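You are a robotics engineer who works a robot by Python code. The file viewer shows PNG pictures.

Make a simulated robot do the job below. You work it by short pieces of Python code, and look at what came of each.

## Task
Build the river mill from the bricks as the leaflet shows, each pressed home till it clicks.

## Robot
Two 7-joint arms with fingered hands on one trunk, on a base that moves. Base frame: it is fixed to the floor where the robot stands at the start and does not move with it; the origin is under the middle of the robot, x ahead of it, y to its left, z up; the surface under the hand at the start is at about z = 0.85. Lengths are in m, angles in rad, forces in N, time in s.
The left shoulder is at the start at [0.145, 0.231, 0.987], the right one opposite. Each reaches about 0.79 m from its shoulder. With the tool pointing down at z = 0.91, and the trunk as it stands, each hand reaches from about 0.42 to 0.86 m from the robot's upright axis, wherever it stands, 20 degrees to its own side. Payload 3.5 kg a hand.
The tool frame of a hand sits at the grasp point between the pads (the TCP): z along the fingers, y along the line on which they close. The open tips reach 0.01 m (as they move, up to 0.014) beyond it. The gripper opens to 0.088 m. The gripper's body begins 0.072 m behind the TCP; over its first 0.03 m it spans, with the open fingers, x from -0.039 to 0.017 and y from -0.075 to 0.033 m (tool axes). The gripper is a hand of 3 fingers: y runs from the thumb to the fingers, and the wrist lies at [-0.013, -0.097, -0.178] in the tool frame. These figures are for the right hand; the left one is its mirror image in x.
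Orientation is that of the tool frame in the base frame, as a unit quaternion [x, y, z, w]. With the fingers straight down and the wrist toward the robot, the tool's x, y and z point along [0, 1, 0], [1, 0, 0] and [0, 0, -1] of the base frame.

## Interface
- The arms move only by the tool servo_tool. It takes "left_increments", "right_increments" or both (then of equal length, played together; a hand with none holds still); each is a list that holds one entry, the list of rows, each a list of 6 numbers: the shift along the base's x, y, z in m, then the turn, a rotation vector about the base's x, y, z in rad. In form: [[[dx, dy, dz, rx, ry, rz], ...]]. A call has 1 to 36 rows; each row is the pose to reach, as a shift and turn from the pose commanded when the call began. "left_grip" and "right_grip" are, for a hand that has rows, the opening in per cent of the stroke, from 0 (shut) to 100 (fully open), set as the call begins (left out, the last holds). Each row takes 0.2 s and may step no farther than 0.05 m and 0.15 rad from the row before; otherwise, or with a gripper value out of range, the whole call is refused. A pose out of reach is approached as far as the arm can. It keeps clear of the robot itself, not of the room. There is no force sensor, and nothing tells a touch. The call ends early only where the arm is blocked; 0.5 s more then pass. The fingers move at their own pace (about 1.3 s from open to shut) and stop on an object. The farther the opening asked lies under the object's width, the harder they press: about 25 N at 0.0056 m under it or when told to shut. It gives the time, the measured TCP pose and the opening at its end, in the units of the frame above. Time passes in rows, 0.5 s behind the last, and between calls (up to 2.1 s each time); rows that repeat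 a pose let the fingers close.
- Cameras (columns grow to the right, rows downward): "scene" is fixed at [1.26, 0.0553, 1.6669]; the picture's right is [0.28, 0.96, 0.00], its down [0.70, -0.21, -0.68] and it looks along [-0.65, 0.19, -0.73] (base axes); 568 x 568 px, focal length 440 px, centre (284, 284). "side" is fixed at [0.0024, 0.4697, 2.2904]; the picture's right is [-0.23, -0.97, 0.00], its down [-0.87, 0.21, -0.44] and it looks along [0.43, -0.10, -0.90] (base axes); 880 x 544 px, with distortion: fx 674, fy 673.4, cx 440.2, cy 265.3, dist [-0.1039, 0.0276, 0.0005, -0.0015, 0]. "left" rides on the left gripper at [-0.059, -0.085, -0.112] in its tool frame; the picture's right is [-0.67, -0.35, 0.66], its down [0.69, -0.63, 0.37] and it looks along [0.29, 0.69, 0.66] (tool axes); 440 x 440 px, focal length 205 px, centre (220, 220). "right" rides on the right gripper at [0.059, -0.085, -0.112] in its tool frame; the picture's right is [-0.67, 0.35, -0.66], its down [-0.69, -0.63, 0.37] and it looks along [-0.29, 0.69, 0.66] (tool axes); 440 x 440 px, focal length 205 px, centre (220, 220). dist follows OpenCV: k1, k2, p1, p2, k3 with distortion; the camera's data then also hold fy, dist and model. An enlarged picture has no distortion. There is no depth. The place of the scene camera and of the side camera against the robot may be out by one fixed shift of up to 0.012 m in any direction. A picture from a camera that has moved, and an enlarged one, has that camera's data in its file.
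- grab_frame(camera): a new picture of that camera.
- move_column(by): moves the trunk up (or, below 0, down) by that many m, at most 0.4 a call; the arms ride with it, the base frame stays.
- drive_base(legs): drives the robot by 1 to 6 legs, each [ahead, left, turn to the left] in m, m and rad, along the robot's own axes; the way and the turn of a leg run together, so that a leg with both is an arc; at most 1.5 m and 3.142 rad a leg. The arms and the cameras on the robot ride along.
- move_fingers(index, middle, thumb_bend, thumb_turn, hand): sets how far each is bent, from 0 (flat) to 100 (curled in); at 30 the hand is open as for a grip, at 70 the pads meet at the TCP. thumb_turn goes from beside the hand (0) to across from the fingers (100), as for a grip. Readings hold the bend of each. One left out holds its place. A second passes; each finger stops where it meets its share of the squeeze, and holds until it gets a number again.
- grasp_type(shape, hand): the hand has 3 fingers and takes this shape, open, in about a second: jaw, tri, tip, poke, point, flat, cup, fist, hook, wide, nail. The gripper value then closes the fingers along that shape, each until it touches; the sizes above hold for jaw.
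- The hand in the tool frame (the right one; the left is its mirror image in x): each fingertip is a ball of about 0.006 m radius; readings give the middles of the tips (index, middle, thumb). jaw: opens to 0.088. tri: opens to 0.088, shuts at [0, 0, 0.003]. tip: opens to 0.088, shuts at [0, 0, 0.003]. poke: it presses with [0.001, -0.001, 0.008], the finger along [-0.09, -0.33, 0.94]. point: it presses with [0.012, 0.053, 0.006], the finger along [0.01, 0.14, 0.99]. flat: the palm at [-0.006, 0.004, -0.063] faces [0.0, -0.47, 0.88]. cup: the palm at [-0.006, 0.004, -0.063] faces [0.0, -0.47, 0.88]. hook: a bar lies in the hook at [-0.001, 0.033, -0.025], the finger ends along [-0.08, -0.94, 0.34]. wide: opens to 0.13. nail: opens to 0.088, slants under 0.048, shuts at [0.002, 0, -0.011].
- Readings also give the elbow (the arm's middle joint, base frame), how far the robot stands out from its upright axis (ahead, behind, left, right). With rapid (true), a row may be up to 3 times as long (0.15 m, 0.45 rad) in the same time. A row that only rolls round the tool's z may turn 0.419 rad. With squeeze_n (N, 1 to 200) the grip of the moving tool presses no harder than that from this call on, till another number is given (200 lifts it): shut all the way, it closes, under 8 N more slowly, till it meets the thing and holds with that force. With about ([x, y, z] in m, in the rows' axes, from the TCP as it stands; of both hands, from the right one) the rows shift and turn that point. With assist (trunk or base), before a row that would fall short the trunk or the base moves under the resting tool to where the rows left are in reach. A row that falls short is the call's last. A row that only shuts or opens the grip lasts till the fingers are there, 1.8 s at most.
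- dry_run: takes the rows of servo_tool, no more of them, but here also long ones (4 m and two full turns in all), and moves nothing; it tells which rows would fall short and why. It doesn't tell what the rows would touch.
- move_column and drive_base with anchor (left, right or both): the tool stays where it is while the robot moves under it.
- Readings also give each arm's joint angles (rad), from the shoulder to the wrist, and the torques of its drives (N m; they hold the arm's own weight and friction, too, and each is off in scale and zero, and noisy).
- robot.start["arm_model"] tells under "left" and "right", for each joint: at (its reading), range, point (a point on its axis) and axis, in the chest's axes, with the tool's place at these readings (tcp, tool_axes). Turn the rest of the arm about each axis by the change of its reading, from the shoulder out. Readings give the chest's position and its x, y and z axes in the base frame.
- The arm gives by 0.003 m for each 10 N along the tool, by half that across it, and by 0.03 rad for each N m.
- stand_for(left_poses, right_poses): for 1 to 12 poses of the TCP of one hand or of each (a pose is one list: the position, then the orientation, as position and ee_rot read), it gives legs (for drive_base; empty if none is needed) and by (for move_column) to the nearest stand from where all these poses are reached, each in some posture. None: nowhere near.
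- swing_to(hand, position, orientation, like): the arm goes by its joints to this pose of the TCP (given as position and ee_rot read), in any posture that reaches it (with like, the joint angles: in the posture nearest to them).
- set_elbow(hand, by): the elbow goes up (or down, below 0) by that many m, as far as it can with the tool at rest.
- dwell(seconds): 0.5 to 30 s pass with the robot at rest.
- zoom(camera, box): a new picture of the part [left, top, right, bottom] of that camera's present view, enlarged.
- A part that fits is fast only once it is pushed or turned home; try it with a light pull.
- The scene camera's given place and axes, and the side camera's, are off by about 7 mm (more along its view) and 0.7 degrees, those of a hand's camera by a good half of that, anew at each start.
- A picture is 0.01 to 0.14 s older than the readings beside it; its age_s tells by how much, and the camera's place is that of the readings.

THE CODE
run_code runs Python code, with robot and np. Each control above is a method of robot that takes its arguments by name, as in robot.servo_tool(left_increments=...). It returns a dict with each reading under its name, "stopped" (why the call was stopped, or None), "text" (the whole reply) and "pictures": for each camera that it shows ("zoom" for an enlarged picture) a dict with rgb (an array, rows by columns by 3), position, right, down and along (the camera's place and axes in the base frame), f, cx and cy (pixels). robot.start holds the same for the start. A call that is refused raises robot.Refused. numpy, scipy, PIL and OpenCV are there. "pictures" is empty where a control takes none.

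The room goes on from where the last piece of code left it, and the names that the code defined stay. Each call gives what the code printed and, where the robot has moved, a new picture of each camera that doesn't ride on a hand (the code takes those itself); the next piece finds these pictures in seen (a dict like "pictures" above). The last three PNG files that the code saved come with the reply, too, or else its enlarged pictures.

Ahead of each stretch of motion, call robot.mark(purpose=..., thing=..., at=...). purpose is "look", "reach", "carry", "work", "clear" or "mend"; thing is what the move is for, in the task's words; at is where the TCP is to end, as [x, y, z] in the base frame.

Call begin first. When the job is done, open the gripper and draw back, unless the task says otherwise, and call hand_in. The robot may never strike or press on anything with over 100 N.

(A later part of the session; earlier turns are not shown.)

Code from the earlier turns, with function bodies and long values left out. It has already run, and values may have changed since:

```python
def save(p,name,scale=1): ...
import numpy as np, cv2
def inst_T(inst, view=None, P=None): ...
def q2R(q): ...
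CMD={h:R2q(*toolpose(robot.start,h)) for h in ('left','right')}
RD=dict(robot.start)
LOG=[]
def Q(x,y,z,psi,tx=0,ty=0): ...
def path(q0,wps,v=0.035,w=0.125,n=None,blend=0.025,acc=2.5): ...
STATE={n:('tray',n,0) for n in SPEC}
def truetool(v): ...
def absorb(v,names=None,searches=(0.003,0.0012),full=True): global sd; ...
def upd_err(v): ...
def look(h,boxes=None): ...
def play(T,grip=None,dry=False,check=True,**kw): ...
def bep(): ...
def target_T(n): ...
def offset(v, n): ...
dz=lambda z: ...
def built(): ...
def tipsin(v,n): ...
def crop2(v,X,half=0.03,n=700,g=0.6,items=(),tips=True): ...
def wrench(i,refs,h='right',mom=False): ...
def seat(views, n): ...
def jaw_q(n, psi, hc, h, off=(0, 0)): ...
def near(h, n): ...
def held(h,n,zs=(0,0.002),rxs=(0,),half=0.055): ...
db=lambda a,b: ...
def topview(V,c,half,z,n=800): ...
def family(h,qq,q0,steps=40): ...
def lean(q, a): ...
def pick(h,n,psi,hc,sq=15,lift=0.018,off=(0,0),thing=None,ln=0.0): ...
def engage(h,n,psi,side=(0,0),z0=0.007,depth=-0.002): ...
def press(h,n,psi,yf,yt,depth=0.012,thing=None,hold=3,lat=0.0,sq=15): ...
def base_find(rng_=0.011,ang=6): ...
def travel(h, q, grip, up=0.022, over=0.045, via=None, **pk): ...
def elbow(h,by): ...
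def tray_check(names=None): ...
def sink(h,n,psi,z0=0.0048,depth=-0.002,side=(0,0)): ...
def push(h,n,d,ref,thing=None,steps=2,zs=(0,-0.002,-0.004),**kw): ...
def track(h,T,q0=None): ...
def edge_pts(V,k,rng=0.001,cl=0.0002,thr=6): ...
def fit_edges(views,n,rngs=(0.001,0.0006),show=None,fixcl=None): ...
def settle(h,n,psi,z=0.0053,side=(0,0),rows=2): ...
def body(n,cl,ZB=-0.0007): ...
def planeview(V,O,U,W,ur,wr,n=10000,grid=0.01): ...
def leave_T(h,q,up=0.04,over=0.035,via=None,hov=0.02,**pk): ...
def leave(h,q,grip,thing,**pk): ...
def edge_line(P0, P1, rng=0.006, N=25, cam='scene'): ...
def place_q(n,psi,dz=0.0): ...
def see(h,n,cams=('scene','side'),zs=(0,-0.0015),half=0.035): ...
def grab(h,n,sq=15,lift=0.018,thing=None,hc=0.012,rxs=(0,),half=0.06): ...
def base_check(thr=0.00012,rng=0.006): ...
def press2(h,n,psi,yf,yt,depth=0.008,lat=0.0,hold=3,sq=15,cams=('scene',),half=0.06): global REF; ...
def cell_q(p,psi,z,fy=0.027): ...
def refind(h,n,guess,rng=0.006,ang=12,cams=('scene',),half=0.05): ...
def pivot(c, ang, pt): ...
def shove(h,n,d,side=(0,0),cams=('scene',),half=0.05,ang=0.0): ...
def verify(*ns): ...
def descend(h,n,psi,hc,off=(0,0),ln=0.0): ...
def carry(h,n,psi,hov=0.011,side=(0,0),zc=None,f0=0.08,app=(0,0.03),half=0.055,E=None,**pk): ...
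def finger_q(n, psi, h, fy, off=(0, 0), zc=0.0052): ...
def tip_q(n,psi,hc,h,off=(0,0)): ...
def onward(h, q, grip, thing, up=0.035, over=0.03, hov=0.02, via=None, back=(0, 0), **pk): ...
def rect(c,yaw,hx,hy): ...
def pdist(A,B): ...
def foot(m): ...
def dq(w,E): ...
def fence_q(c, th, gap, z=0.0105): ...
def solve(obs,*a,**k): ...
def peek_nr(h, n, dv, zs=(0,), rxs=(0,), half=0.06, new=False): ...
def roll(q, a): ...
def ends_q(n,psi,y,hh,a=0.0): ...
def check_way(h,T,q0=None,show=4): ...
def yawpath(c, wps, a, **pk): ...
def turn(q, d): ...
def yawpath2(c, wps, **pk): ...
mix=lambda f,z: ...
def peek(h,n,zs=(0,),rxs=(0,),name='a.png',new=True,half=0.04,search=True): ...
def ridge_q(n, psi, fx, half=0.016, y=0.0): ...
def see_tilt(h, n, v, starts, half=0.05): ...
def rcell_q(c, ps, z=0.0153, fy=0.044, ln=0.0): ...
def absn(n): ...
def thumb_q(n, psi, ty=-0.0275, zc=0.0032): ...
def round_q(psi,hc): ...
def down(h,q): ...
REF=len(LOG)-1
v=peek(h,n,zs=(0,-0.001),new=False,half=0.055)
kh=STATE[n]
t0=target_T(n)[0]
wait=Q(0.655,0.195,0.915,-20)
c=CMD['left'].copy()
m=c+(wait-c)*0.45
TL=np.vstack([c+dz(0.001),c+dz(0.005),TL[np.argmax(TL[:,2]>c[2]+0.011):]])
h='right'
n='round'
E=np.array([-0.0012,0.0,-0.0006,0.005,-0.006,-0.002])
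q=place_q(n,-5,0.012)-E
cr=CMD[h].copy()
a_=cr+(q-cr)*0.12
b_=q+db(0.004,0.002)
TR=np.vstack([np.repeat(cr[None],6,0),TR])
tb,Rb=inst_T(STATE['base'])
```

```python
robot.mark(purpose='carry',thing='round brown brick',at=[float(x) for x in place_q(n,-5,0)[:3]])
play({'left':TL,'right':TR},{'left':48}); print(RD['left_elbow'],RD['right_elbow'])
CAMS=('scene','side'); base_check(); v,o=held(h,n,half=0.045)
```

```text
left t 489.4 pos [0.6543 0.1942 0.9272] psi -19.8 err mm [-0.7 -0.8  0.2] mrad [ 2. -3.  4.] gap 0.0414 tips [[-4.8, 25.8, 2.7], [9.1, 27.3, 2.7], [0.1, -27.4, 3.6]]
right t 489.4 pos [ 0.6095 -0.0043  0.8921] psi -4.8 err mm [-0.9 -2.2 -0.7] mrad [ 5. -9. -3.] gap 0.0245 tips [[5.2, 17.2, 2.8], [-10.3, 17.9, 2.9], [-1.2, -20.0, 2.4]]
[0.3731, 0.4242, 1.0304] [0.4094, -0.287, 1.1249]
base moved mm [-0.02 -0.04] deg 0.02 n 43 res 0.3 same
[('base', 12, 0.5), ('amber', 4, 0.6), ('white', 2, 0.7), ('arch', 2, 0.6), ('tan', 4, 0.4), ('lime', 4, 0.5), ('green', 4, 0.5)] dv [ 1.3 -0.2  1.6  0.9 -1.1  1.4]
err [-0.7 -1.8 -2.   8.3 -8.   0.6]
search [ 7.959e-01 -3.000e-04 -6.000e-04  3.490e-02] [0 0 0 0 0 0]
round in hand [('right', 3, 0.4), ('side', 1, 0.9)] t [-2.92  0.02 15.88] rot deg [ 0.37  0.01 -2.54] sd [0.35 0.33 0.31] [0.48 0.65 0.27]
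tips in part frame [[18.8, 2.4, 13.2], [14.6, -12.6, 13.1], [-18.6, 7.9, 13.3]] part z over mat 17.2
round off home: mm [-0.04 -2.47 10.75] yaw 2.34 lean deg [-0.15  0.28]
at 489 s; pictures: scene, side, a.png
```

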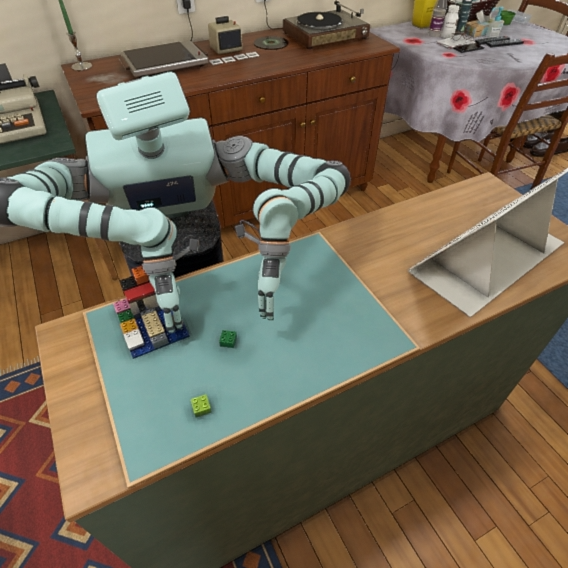

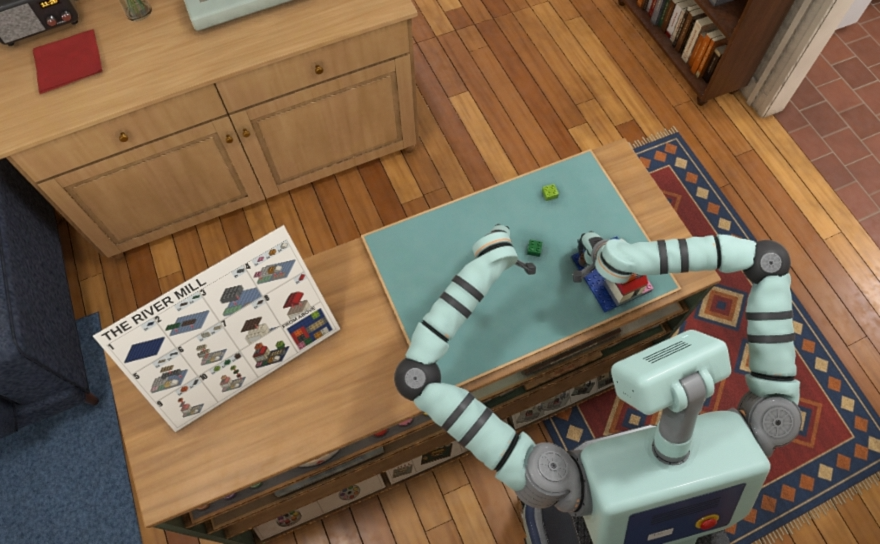

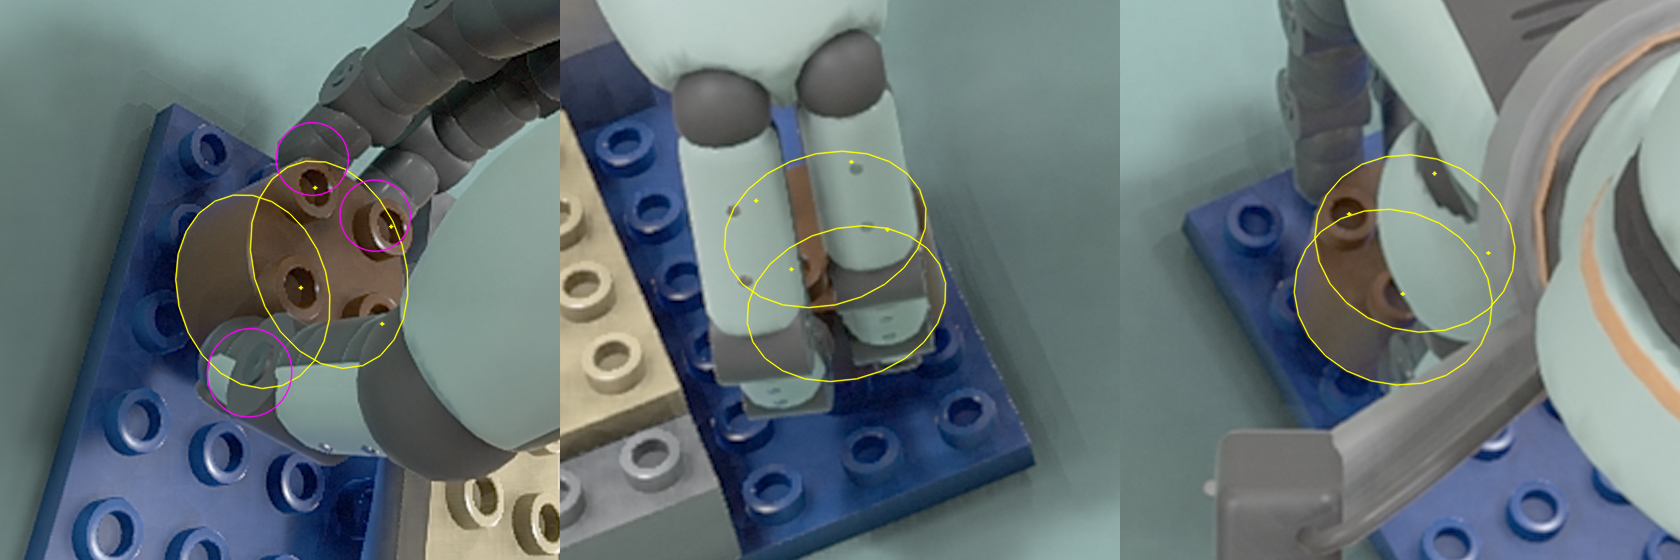

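```python
v,o=settle(h,n,-7,z=0.0058)
```

```text
right t 490.1 pos [ 0.6112 -0.0013  0.8885] psi -7.1 err mm [ 1.1 -1.6  0.7] mrad [  3. -11.  -2.] gap 0.0244 tips [[5.2, 17.2, 2.8], [-10.3, 17.9, 2.9], [0.1, -20.1, 2.7]]
[('base', 13, 0.6), ('amber', 2, 0.9), ('white', 2, 0.8), ('arch', 2, 0.5), ('tan', 4, 0.5), ('lime', 4, 0.5), ('green', 4, 0.3)] dv [ 0.9 -0.3  0.4  2.  -0.5  1.8]
err [ -0.3  -1.2  -1.7   8.2 -10.9   0.4]
search [7.473e-01 0.000e+00 3.000e-04 0.000e+00] [0 0 0 0 0 0]
round in hand [('right', 3, 0.6), ('side', 1, 0.9)] t [-2.89  0.15 16.07] rot deg [ 0.21 -0.14 -1.81] sd [0.35 0.32 0.3 ] [0.48 0.66 0.27]
tips in part frame [[18.6, 2.6, 13.3], [14.6, -12.4, 13.2], [-18.5, 8.9, 13.3]] part z over mat 12.4
round off home: mm [0.7  0.48 5.98] yaw -0.75 lean deg [-0.27  0.23]
at 490 s; pictures: scene, side, a.png
```

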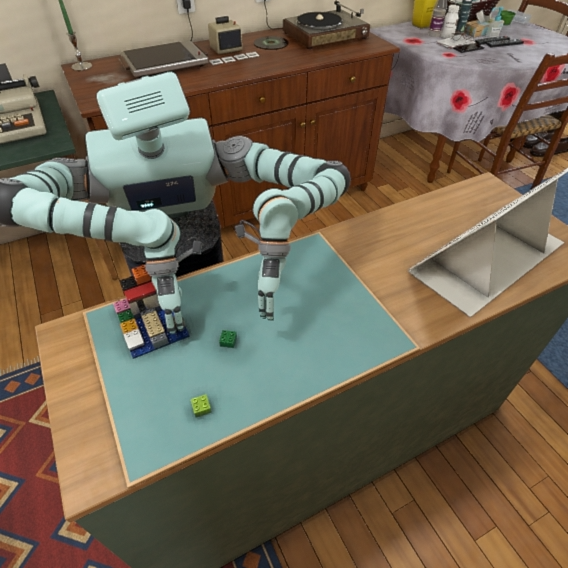

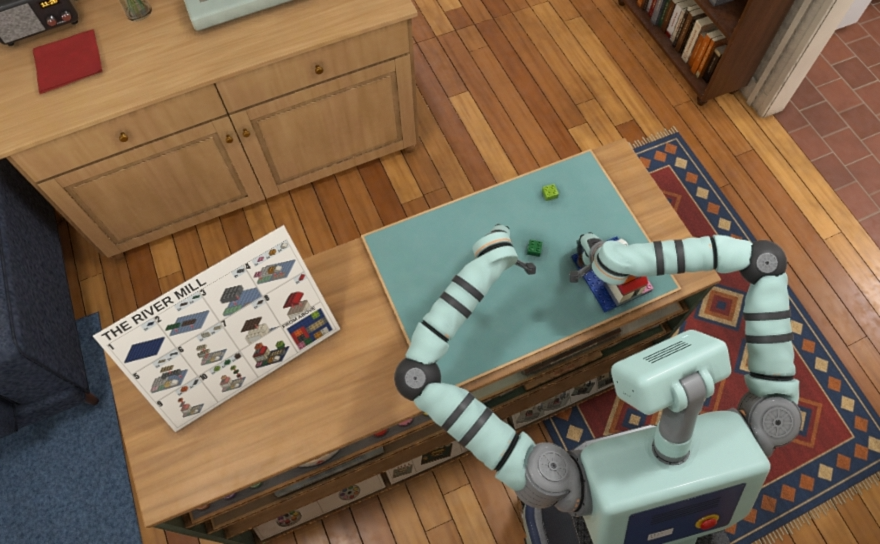

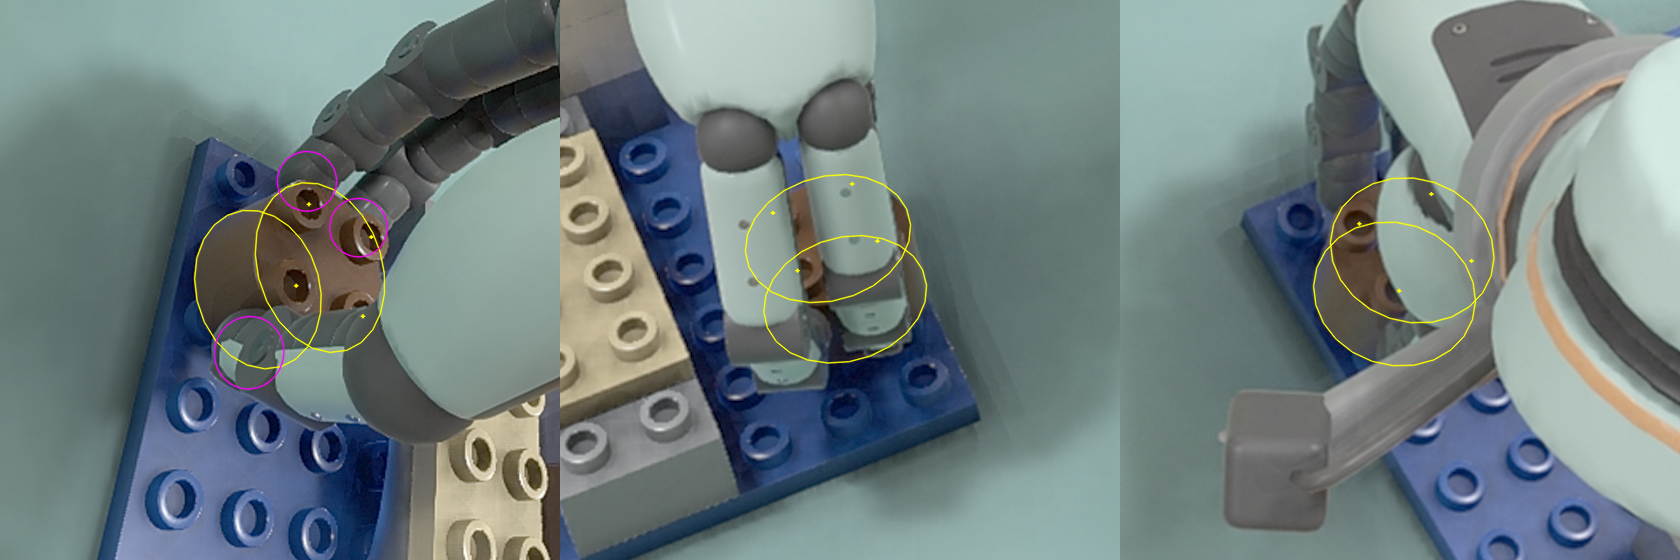

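```python
REF=len(LOG)-1; v,o=sink(h,n,-7,z0=0.0052,depth=-0.0015)
```

```text
right t 491.4 pos [ 0.6095 -0.0026  0.8841] psi -6.6 err mm [-0.1 -2.2  3.7] mrad [  2. -10.  -8.] gap 0.0253 tips [[5.5, 17.7, 2.5], [-10.3, 17.9, 2.9], [0.4, -19.4, 1.6]]
force [ 0.7  0.5 -5. ]
base moved mm [-0.11  0.07] deg 0.10 n 43 res 0.3 NEW
[('base', 12, 0.6), ('amber', 2, 0.7), ('white', 1, 0.9), ('arch', 2, 0.2), ('tan', 4, 0.5), ('lime', 4, 0.3), ('green', 4, 0.5)] dv [ 1.   0.9  0.6  2.5 -0.2  0.6]
err [-0.9 -0.9  2.   5.1 -8.6 -6.4]
search [ 7.265e-01  9.000e-04 -6.000e-04  0.000e+00] [0 0 0 0 0 0]
round in hand [('right', 3, 0.3), ('side', 1, 1.0)] t [-3.02  0.69 15.19] rot deg [ 0.15 -0.65 -2.22] sd [0.35 0.33 0.3 ] [0.48 0.65 0.27]
tips in part frame [[18.7, 2.8, 12.8], [14.1, -12.3, 12.3], [-18.1, 9.3, 13.6]] part z over mat 9.4
round off home: mm [ 0.   -0.12  3.03] yaw -0.08 lean deg [0.25 0.65]
at 491 s; pictures: scene, side, a.png
```

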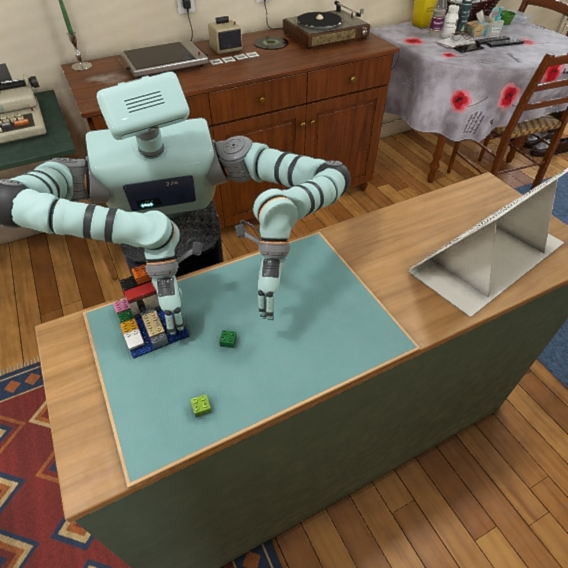

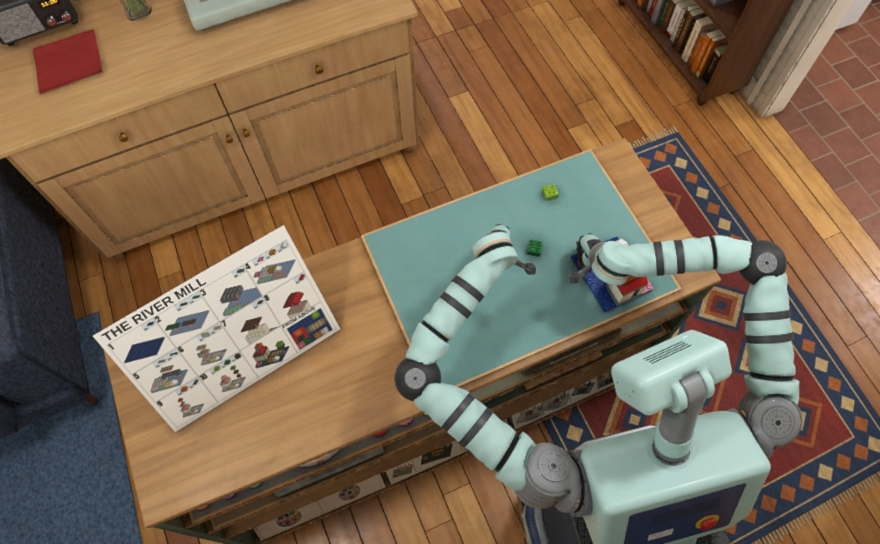

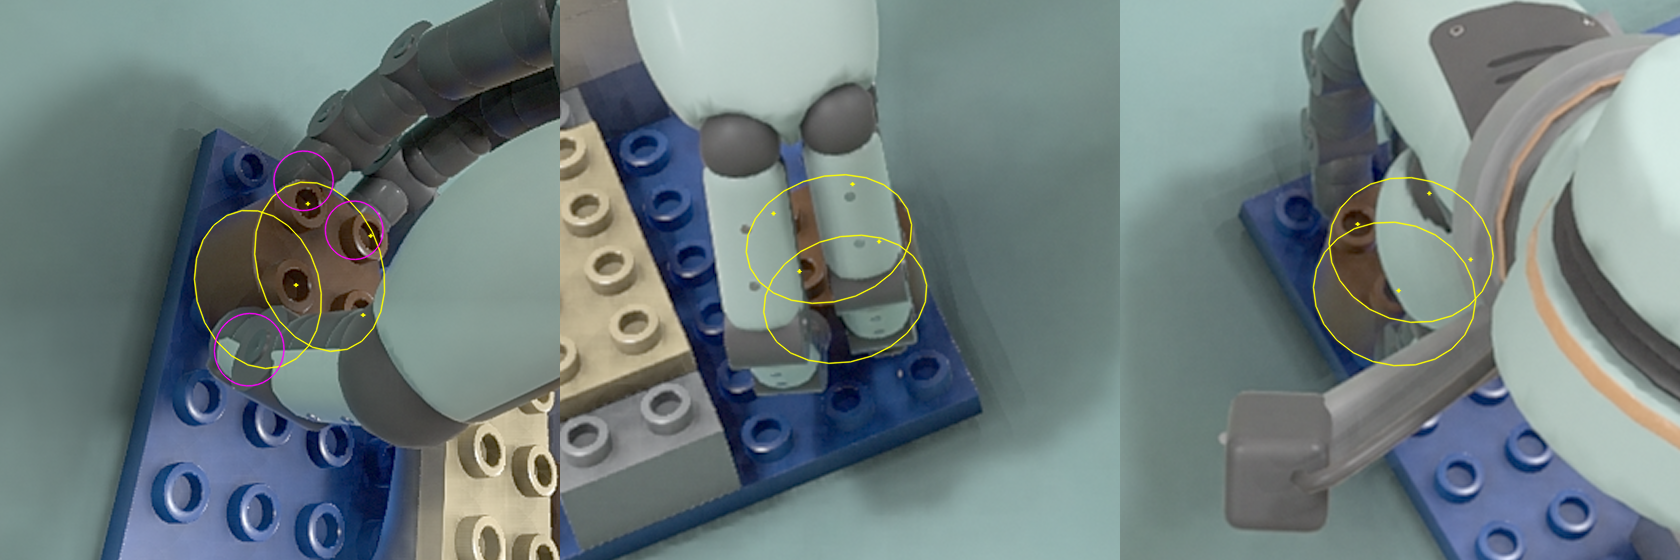

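```python
v,o=push(h,n,0.007,REF,'round brown brick')
kh=STATE[n]; STATE[n]=('on',n,bep()); seat([v],n); STATE[n]=kh
```

```text
right t 492.3 pos [ 0.6095 -0.0024  0.8787] psi -6.6 err mm [-0.1 -2.   5.3] mrad [  4. -13.  -8.] gap 0.0251 tips [[5.5, 17.7, 2.5], [-10.5, 19.0, 2.3], [0.4, -19.4, 1.6]]
force [ -0.4   1.3 -11.5]
base moved mm [-0.02  0.  ] deg 0.01 n 43 res 0.3 same
[('base', 10, 0.4), ('white', 1, 0.5), ('arch', 2, 0.7), ('tan', 4, 0.3), ('lime', 4, 0.3), ('green', 4, 0.5)] dv [-0.1  0.6  0.   1.2 -1.4  1. ]
err [ -1.3  -0.5   4.7   5.4 -11.7  -6. ]
search [ 0.6841  0.0009 -0.0015  0.    ] [0 0 0 0 0 0]
round in hand [('right', 3, 0.3), ('side', 1, 1.0)] t [-3.5   0.9  13.84] rot deg [ 0.51 -0.54 -2.15] sd [0.34 0.32 0.29] [0.47 0.64 0.27]
tips in part frame [[18.6, 3.4, 11.6], [15.0, -12.3, 11.6], [-18.3, 9.9, 12.1]] part z over mat 6.5
round off home: mm [-0.18 -0.18  0.08] yaw -0.13 lean deg [0.39 0.46]
round seat: z 0.06 +- 0.15 lean [-0.02 -0.11] res [0.4 0.6 0.7]
at 492 s; pictures: scene, side, a.png
```

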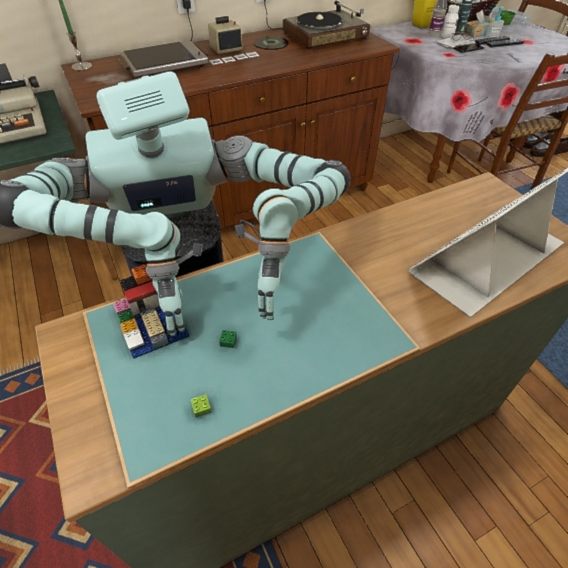

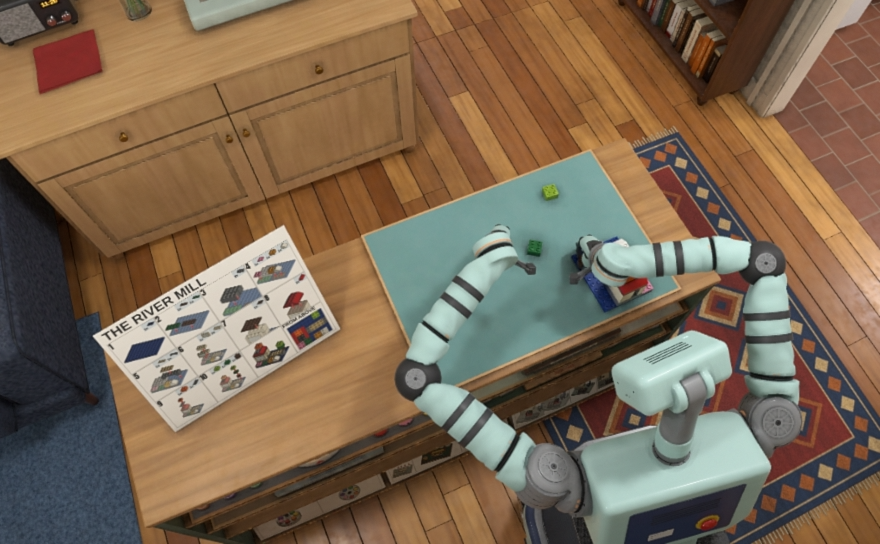

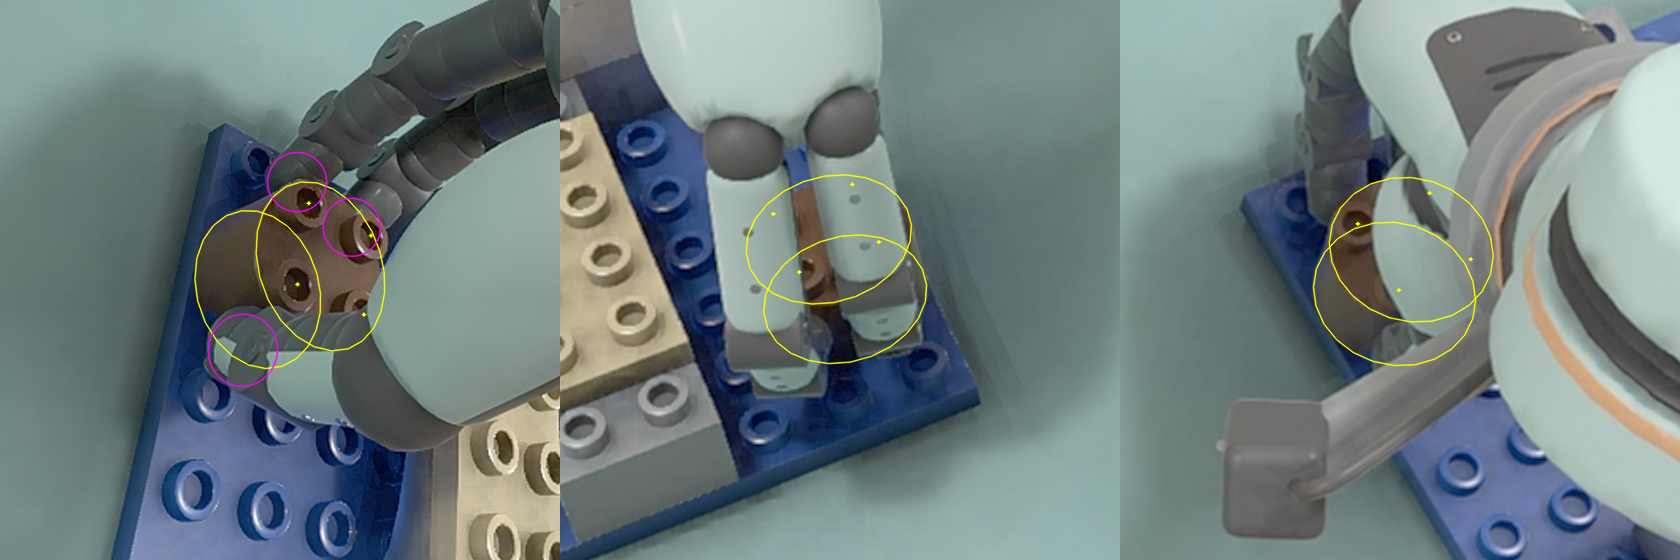

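```python
STATE['round']=('on','round',bep())
c=CMD['right'].copy(); rest=Q(0.62,-0.30,0.985,-5); m=c+dz(0.07)+db(0.008,-0.02)
TR=path(c,[c+dz(0.05),m,rest],blend=0.015); TR=np.vstack([c+dz(0.001),c+dz(0.005),TR[np.argmax(TR[:,2]>c[2]+0.011):]]); check_way('right',TR,show=30)
h='left'; n='green'; qG=jaw_q(n,-25,0.011,h)-np.array([-0.0003,-0.0013,-0.001,0.002,-0.001,0.002]); cl=CMD[h].copy()
TL=path(cl,[qG+dz(0.045),qG+dz(0.022)],blend=0.015,v=0.028); TL=np.vstack([np.repeat(cl[None],len(TR)-len(TL),0),TL]); check_way(h,TL,show=30)
for ql,q_ in zip(TL,TR):
    lc=ql[:3]+q2R(ql)@[-0.059,-0.085,-0.112]; rc=q_[:3]+q2R(q_)@[0.059,-0.085,-0.112]; print('%.0f'%(np.linalg.norm(lc-rc)*1e3),end=' ')
robot.mark(purpose='reach',thing='green brick',at=[float(x) for x in qG[:3]])
play({'left':TL,'right':TR},{'right':45}); print(RD['left_elbow'])
verify('round','orange','black'); v=near(h,n)
```

```text
rows 14 elbow min 1.114 margin (np.float64(0.28), np.int64(7))
   0 [ 0.61 -0.    0.87 -0.01  0.01 -0.11] [ 2.33  0.72 -1.69  1.66 -2.25  1.53 -1.98] [ 0.42 -0.27  1.11]
   13 [ 0.62 -0.3   0.98  0.    0.   -0.09] [ 2.42  1.53 -1.72  1.74 -2.01  1.45 -2.73] [ 0.29 -0.46  1.12]
rows 14 elbow min 1.006 margin (np.float64(0.86), np.int64(4))
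   0 [ 0.66  0.19  0.93  0.   -0.   -0.35] [ 1.78  1.22 -0.97  1.65  1.84 -1.52  0.97] [0.37 0.43 1.02]
   13 [ 0.67  0.1   0.9  -0.    0.   -0.44] [ 1.82  0.95 -1.03  1.53  1.71 -1.49  1.  ] [0.42 0.37 1.01]
116 114 105 112 141 175 209 237 256 268 281 297 320 328 left t 495.5 pos [0.6755 0.0971 0.8967] psi -24.9 err mm [ 0.7 -0.4  1. ] mrad [ 0. -2.  2.] gap 0.0414 tips [[-4.8, 25.8, 2.7], [9.1, 27.3, 2.7], [0.1, -27.4, 3.6]]
right t 495.5 pos [ 0.6206 -0.3015  0.9861] psi -5.3 err mm [ 0.6 -1.5  1.1] mrad [ 3. -6. -5.] gap 0.039 tips [[6.6, 25.3, 3.3], [-8.7, 25.6, 3.6], [-0.4, -26.7, 2.4]]
[0.4188, 0.36, 1.0104]
base moved mm [0.02 0.01] deg -0.05 n 61 res 0.3 same
round seat: z -0.02 +- 0.06 lean [-0.12  0.05] res [0.3 0.6 0.3 0.  0.2 0.2 0.4 0.7]
orange seat: z -0.15 +- 0.06 lean [ 0.2  -0.49] res [0.7 0.7 0.3 0.8 0.3 0.1 0.9 0.6]
black seat: z -0.04 +- 0.12 lean [ 0.48 -0.61] res [0.4 0.3 0.9 0.2 0.3]
[('base', 4, 0.6), ('arch', 2, 0.9), ('tan', 2, 1.1), ('lime', 4, 0.5), ('round', 4, 0.9)] dv [-2.4 -0.6 -0.6  0.8 -0.8  1.5]
err [-1.7 -2.   0.   4.  -3.6  1.4]
green coarse [ 1.053e+00 -3.000e-04 -3.000e-04  0.000e+00] [('left', 4, np.float64(0.2)), ('scene', 2, np.float64(0.3))] [ 0.6747  0.0971 -0.4364]
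moved [-0.2  0.  -1.5]
tips in part frame [[25.0, -6.9, 35.4], [26.5, 7.0, 35.4], [-28.2, -2.0, 34.4]] part z over mat 0.0
at 495 s; pictures: scene, side, a.png
```

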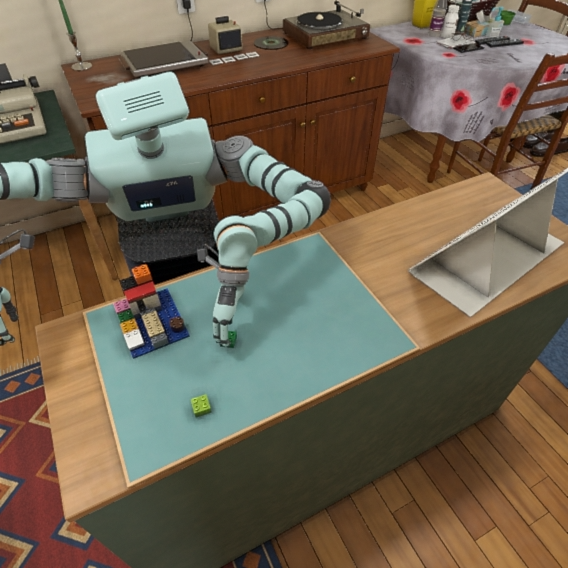

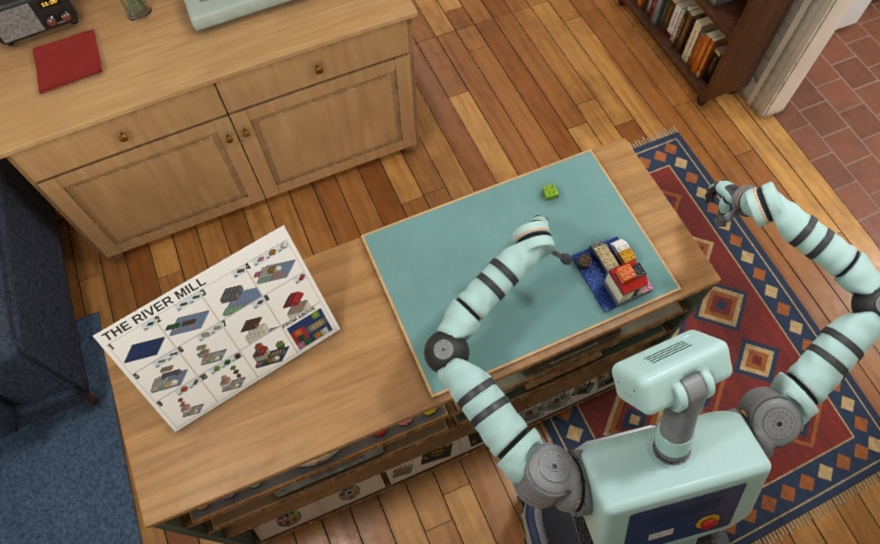

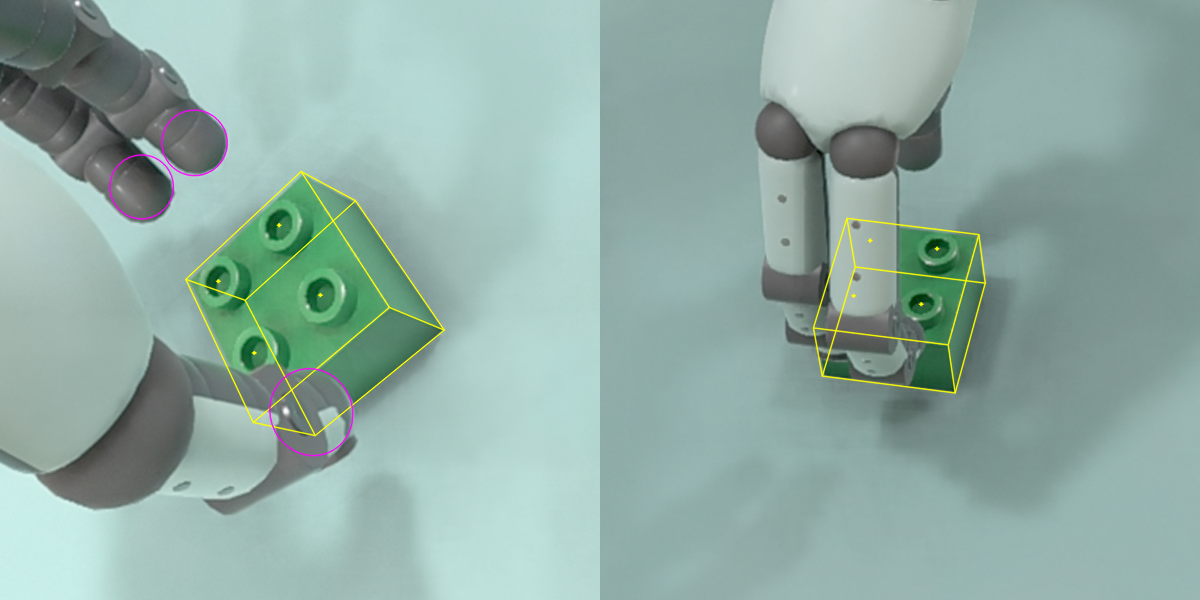

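```python
descend(h,n,-25,0.0115)
v=look(h); absorb(v,absn(''),full=False); print('err',(upd_err(v)*1e3).round(1)); tipsin(v,n)
tp,tR=truetool(v); t,R=inst_T(STATE[n]); P=((tp+v['tips']@tR.T)-t)@R
if 0.0105<P[:,2].mean()<0.0145 and abs(P[2,1])<0.003:
    CAMS=('scene',); v=grab(h,n,15,0.02,'green brick',half=0.045)
```

```text
left t 496.5 pos [0.6756 0.0967 0.871 ] psi -24.9 err mm [-0.4 -1.5 -2.2] mrad [ 2. -5.  3.] gap 0.0414 tips [[-4.8, 25.8, 2.7], [9.1, 27.3, 2.7], [0.1, -27.4, 3.6]]
[('base', 4, 0.7), ('arch', 2, 0.9), ('tan', 2, 0.7), ('lime', 3, 0.4), ('green', 4, 0.5), ('round', 3, 0.5)] dv [-1.4 -0.7 -0.7  3.2 -0.6 -0.6]
err [-1.8 -2.1 -1.5  5.3 -5.8  2.3]
tips in part frame [[25.8, -5.9, 11.3], [27.3, 8.0, 11.3], [-27.4, -1.0, 10.3]] part z over mat 0.0
left t 497.6 pos [0.6756 0.0969 0.8711] psi -24.9 err mm [-0.4 -1.3 -2.1] mrad [ 2. -5.  3.] gap 0.0272 tips [[-5.3, 19.3, 2.7], [9.0, 19.6, 3.3], [0.2, -19.0, 1.8]]
[('base', 4, 0.6), ('arch', 2, 1.1), ('tan', 2, 0.7), ('lime', 4, 0.5), ('round', 4, 0.8)] dv [-1.5 -0.7 -0.8  2.9 -0.6 -0.2]
left t 498.7 pos [0.6756 0.0949 0.8925] psi -24.9 err mm [-0.4 -3.3 -0.7] mrad [ 2. -5.  3.] gap 0.0257 tips [[-6.6, 19.1, 3.2], [9.0, 19.6, 3.3], [0.2, -19.0, 1.8]]
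[('base', 4, 0.5), ('arch', 2, 0.5), ('tan', 2, 0.7), ('lime', 4, 0.3), ('round', 4, 0.7)] dv [-0.9 -0.5 -0.1  1.3 -0.6  2.7]
err [-2.1 -2.6 -1.2  5.4 -5.9  2.4]
search [0.7977 0.     0.     0.    ] [0 0 0 0 0 0]
green in hand [('left', 3, 0.2), ('scene', 1, 0.6)] t [ 0.87 -0.29 13.68] rot deg [ 0.79 -0.13 -0.19] sd [0.26 0.16 0.09] [0.5  0.57 0.25]
green edges [57, 52] inl 108/124 shift [-0.11  0.17 -0.1  -9.44 -4.93  0.83] sd [0.05 0.07 0.06 3.75 2.91 2.23] cl 0.34
tips in part frame [[19.2, -7.5, 10.4], [19.7, 8.1, 10.5], [-18.9, -0.6, 11.7]] part z over mat 20.7
at 499 s; pictures: scene, side, a.png
```

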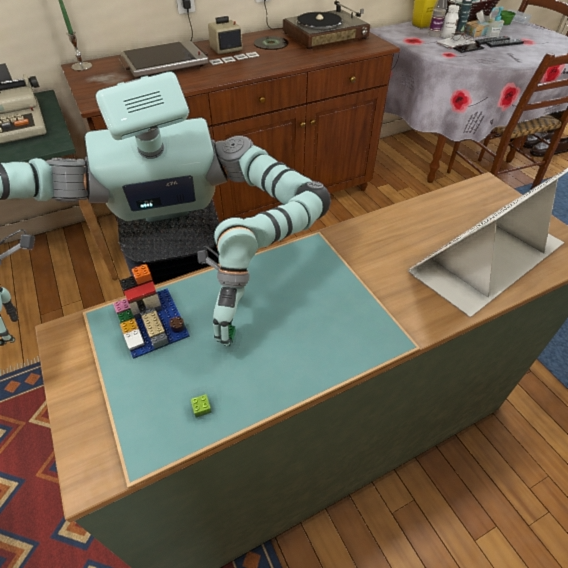

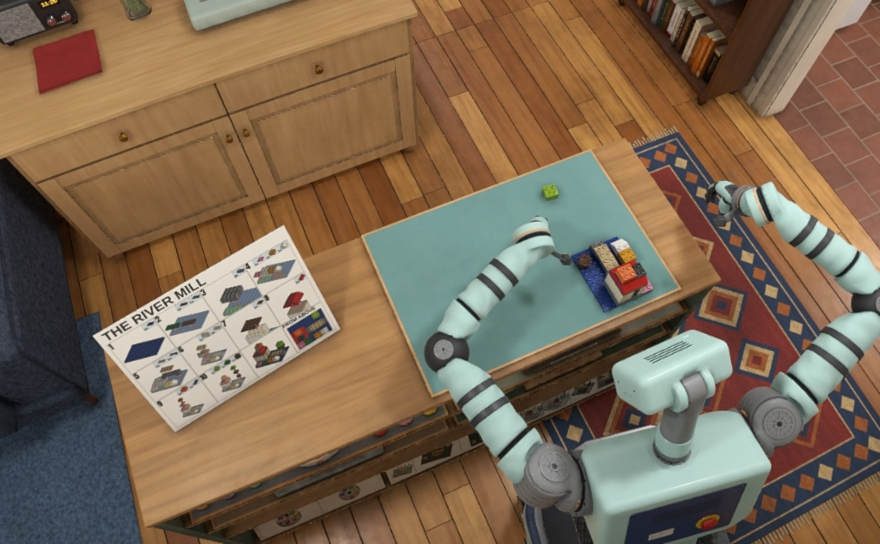

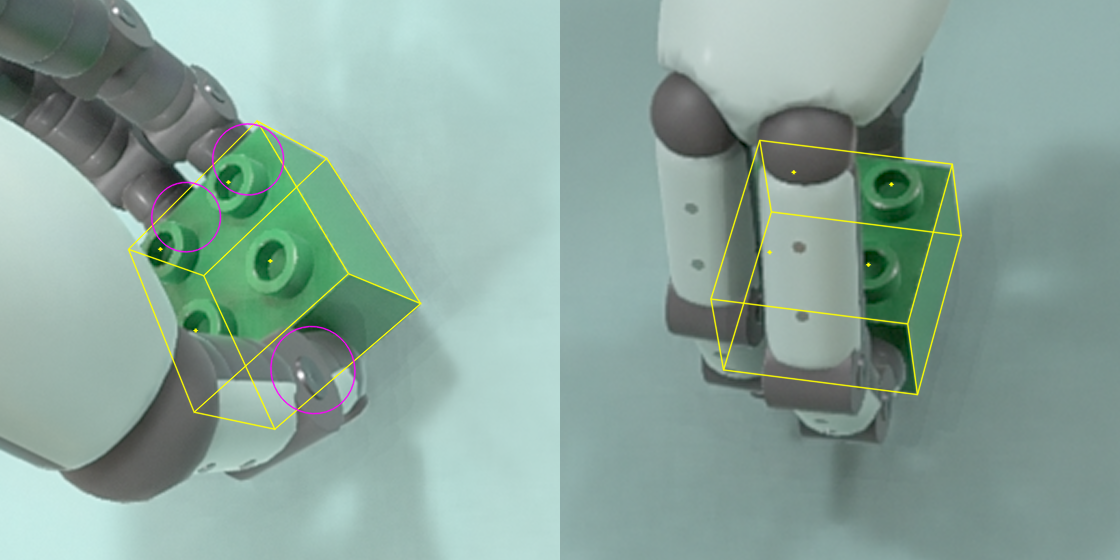

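```python
v,o=carry(h,n,11,hov=0.011,app=(0.008,0.035),f0=0.2,E=np.array([-0.0012,-0.0015,-0.001,0.003,-0.003,0.002]),half=0.045,v=0.028)
```

```text
rows 10 elbow min 1.01 margin 0.80
left t 500.9 pos [ 0.6111 -0.0042  0.9093] psi 11.3 err mm [ 0.7 -0.5  0.4] mrad [7. 2. 1.] gap 0.0257 tips [[-6.6, 19.1, 3.2], [9.0, 19.6, 3.3], [0.2, -19.0, 1.8]]
[0.4333, 0.2525, 1.0794]
base moved mm [ 0.01 -0.03] deg -0.03 n 45 res 0.3 same
[('base', 7, 1.0), ('amber', 4, 0.6), ('white', 2, 0.8), ('arch', 2, 0.9), ('tan', 8, 0.5), ('lime', 1, 2.1)] dv [-1.7 -0.8 -0.4 -0.7 -0.6  1.4]
err [-0.4 -2.1 -0.7  6.3 -0.3 -0.3]
search [0.607  0.0015 0.0009 0.    ] [0.    0.    0.002 0.    0.    0.   ]
green in hand [('left', 3, 0.0)] t [ 0.62 -0.5  13.44] rot deg [ 0.86 -0.3  -0.1 ] sd [0.56 0.87 0.86] [0.67 0.59 0.25]
green edges [55, 29] inl 82/97 shift [ 0.09  0.18  0.16 -1.75 -1.88 -2.66] sd [0.06 0.09 0.08 3.6  3.67 2.43] cl 0.20
tips in part frame [[19.2, -7.5, 10.6], [19.8, 8.1, 10.7], [-18.9, -0.6, 11.5]] part z over mat 36.9
green off home: mm [ 0.46 -0.72 11.3 ] yaw -0.02 lean deg [ 0.63 -0.23]
at 501 s; pictures: scene, side, a.png
```

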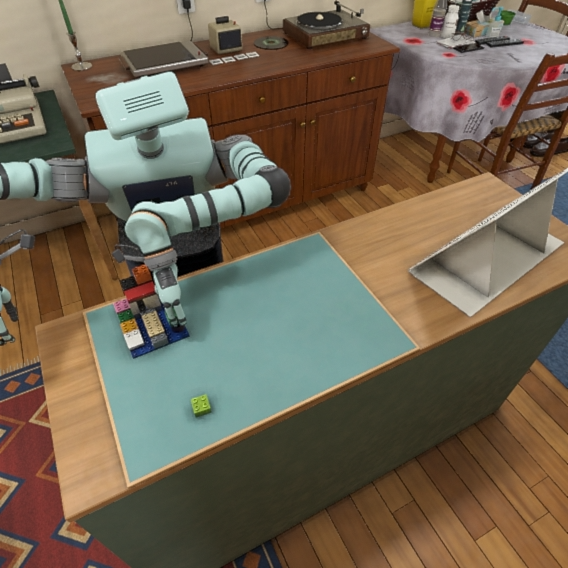

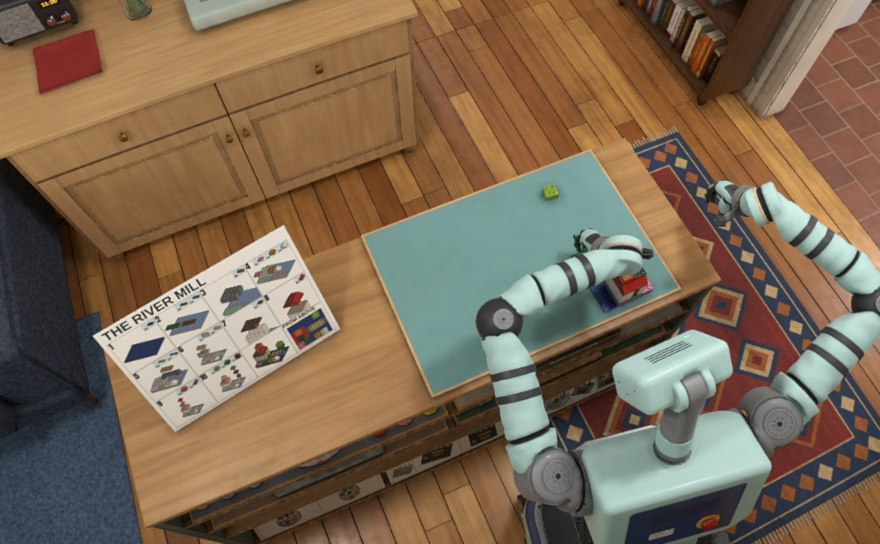

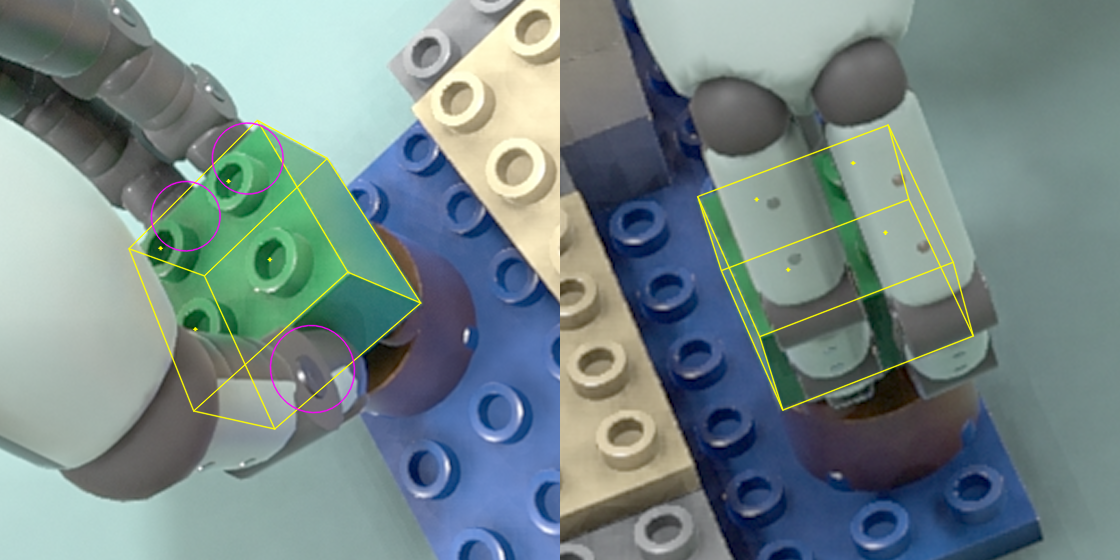

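```python
v,o=settle(h,n,11,z=0.0056)
```

```text
left t 502.3 pos [ 0.609  -0.005   0.9023] psi 11.1 err mm [-0.7 -2.  -0.9] mrad [ 4.  2. -2.] gap 0.0257 tips [[-6.6, 19.1, 3.2], [9.0, 19.6, 3.3], [0.2, -19.0, 1.8]]
[('base', 6, 0.8), ('amber', 4, 0.3), ('white', 2, 0.6), ('arch', 2, 0.9), ('tan', 8, 0.7), ('lime', 4, 0.8)] dv [-0.3  0.  -0.5 -1.4 -1.6 -0.4]
err [-0.5 -2.4 -1.3  2.   2.7 -2.5]
search [0.597 0.    0.    0.   ] [0 0 0 0 0 0]
green in hand [('left', 3, 0.0)] t [ 0.61 -0.53 13.41] rot deg [ 0.9  -0.27 -0.11] sd [0.56 0.87 0.86] [0.67 0.59 0.25]
green edges [54, 33] inl 83/100 shift [ 0.05  0.07  0.03 -1.13  0.37 -3.13] sd [0.06 0.09 0.08 3.56 3.17 2.34] cl 0.20
tips in part frame [[19.4, -7.4, 10.5], [19.9, 8.2, 10.5], [-18.7, -0.5, 11.3]] part z over mat 30.8
green off home: mm [-0.37 -0.41  5.14] yaw -0.08 lean deg [0.29 0.04]
at 502 s; pictures: scene, side, a.png
```

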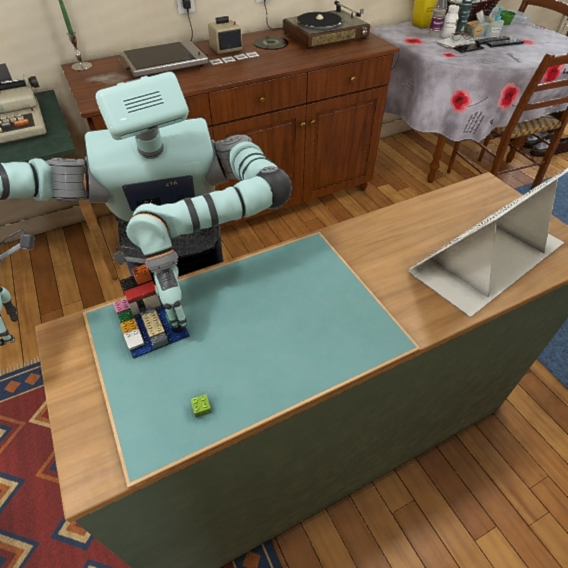

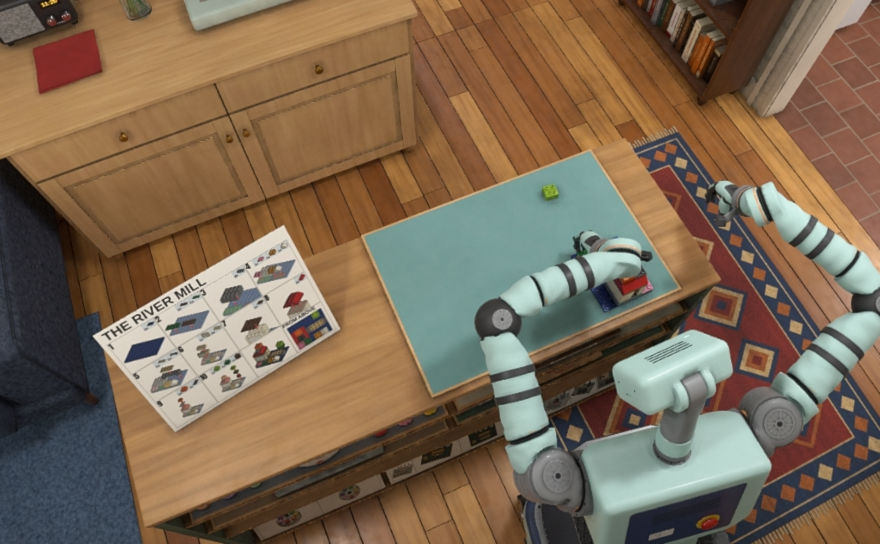

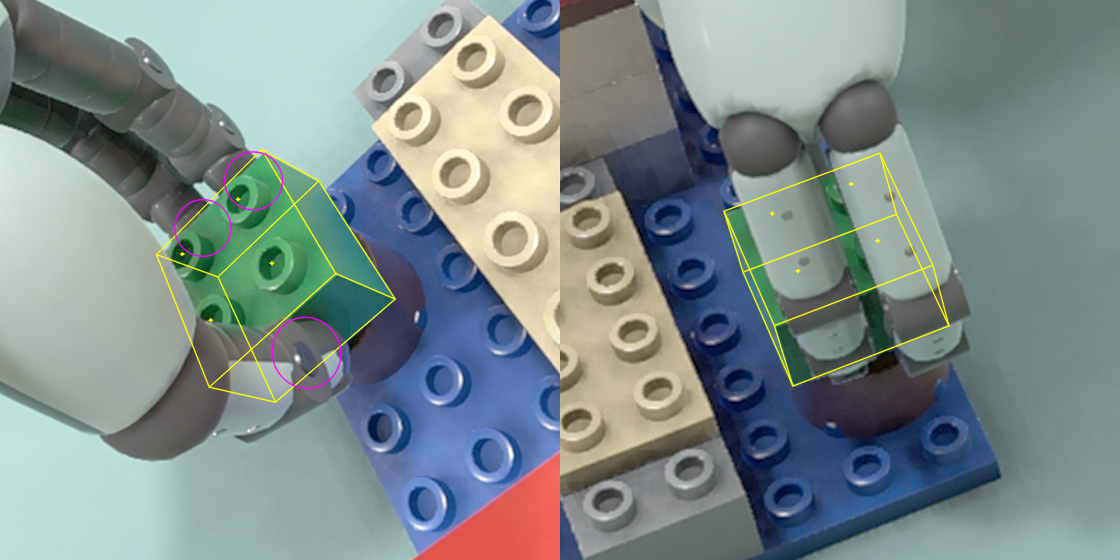

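```python
REF=len(LOG)-1; v,o=sink(h,n,11,z0=0.0048,depth=-0.0015); print(o)
```

```text
left t 503.5 pos [ 0.6087 -0.0053  0.8982] psi 11.4 err mm [-1.2 -2.7  1.6] mrad [ 0. -2.  2.] gap 0.0262 tips [[-6.6, 17.8, 3.0], [9.0, 19.6, 3.3], [0.2, -19.0, 1.8]]
force [ -2.6   1.8 -11. ]
base moved mm [0.03 0.03] deg -0.02 n 45 res 0.3 same
[('base', 5, 0.4), ('amber', 3, 0.3), ('white', 2, 0.4), ('arch', 2, 0.8), ('tan', 8, 0.6), ('lime', 1, 1.4)] dv [-1.4 -0.  -0.5 -0.6 -1.9  0.4]
err [-0.5 -1.9  2.   1.2 -1.7  2.6]
search [6.1e-01 9.0e-04 6.0e-04 0.0e+00] [0 0 0 0 0 0]
green in hand [('left', 3, 0.0)] t [ 0.83  0.41 13.38] rot deg [ 0.63 -1.12  0.28] sd [0.57 0.87 0.86] [0.67 0.59 0.25]
green edges [58, 34] inl 85/105 shift [-0.32 -0.6  -0.61  5.34 -2.29 -2.84] sd [0.07 0.12 0.13 3.63 3.28 2.7 ] cl 0.20
tips in part frame [[17.8, -7.3, 9.9], [19.6, 8.3, 10.0], [-19.0, -0.6, 10.6]] part z over mat 28.1
green off home: mm [0.37 0.29 2.46] yaw -0.13 lean deg [-0.14  1.1 ]
(array([0.00036858, 0.00028915, 0.00246022]), np.float64(-0.13137462523425825), array([-0.0025259 ,  0.01922264]))
at 504 s; pictures: scene, side, a.png
```

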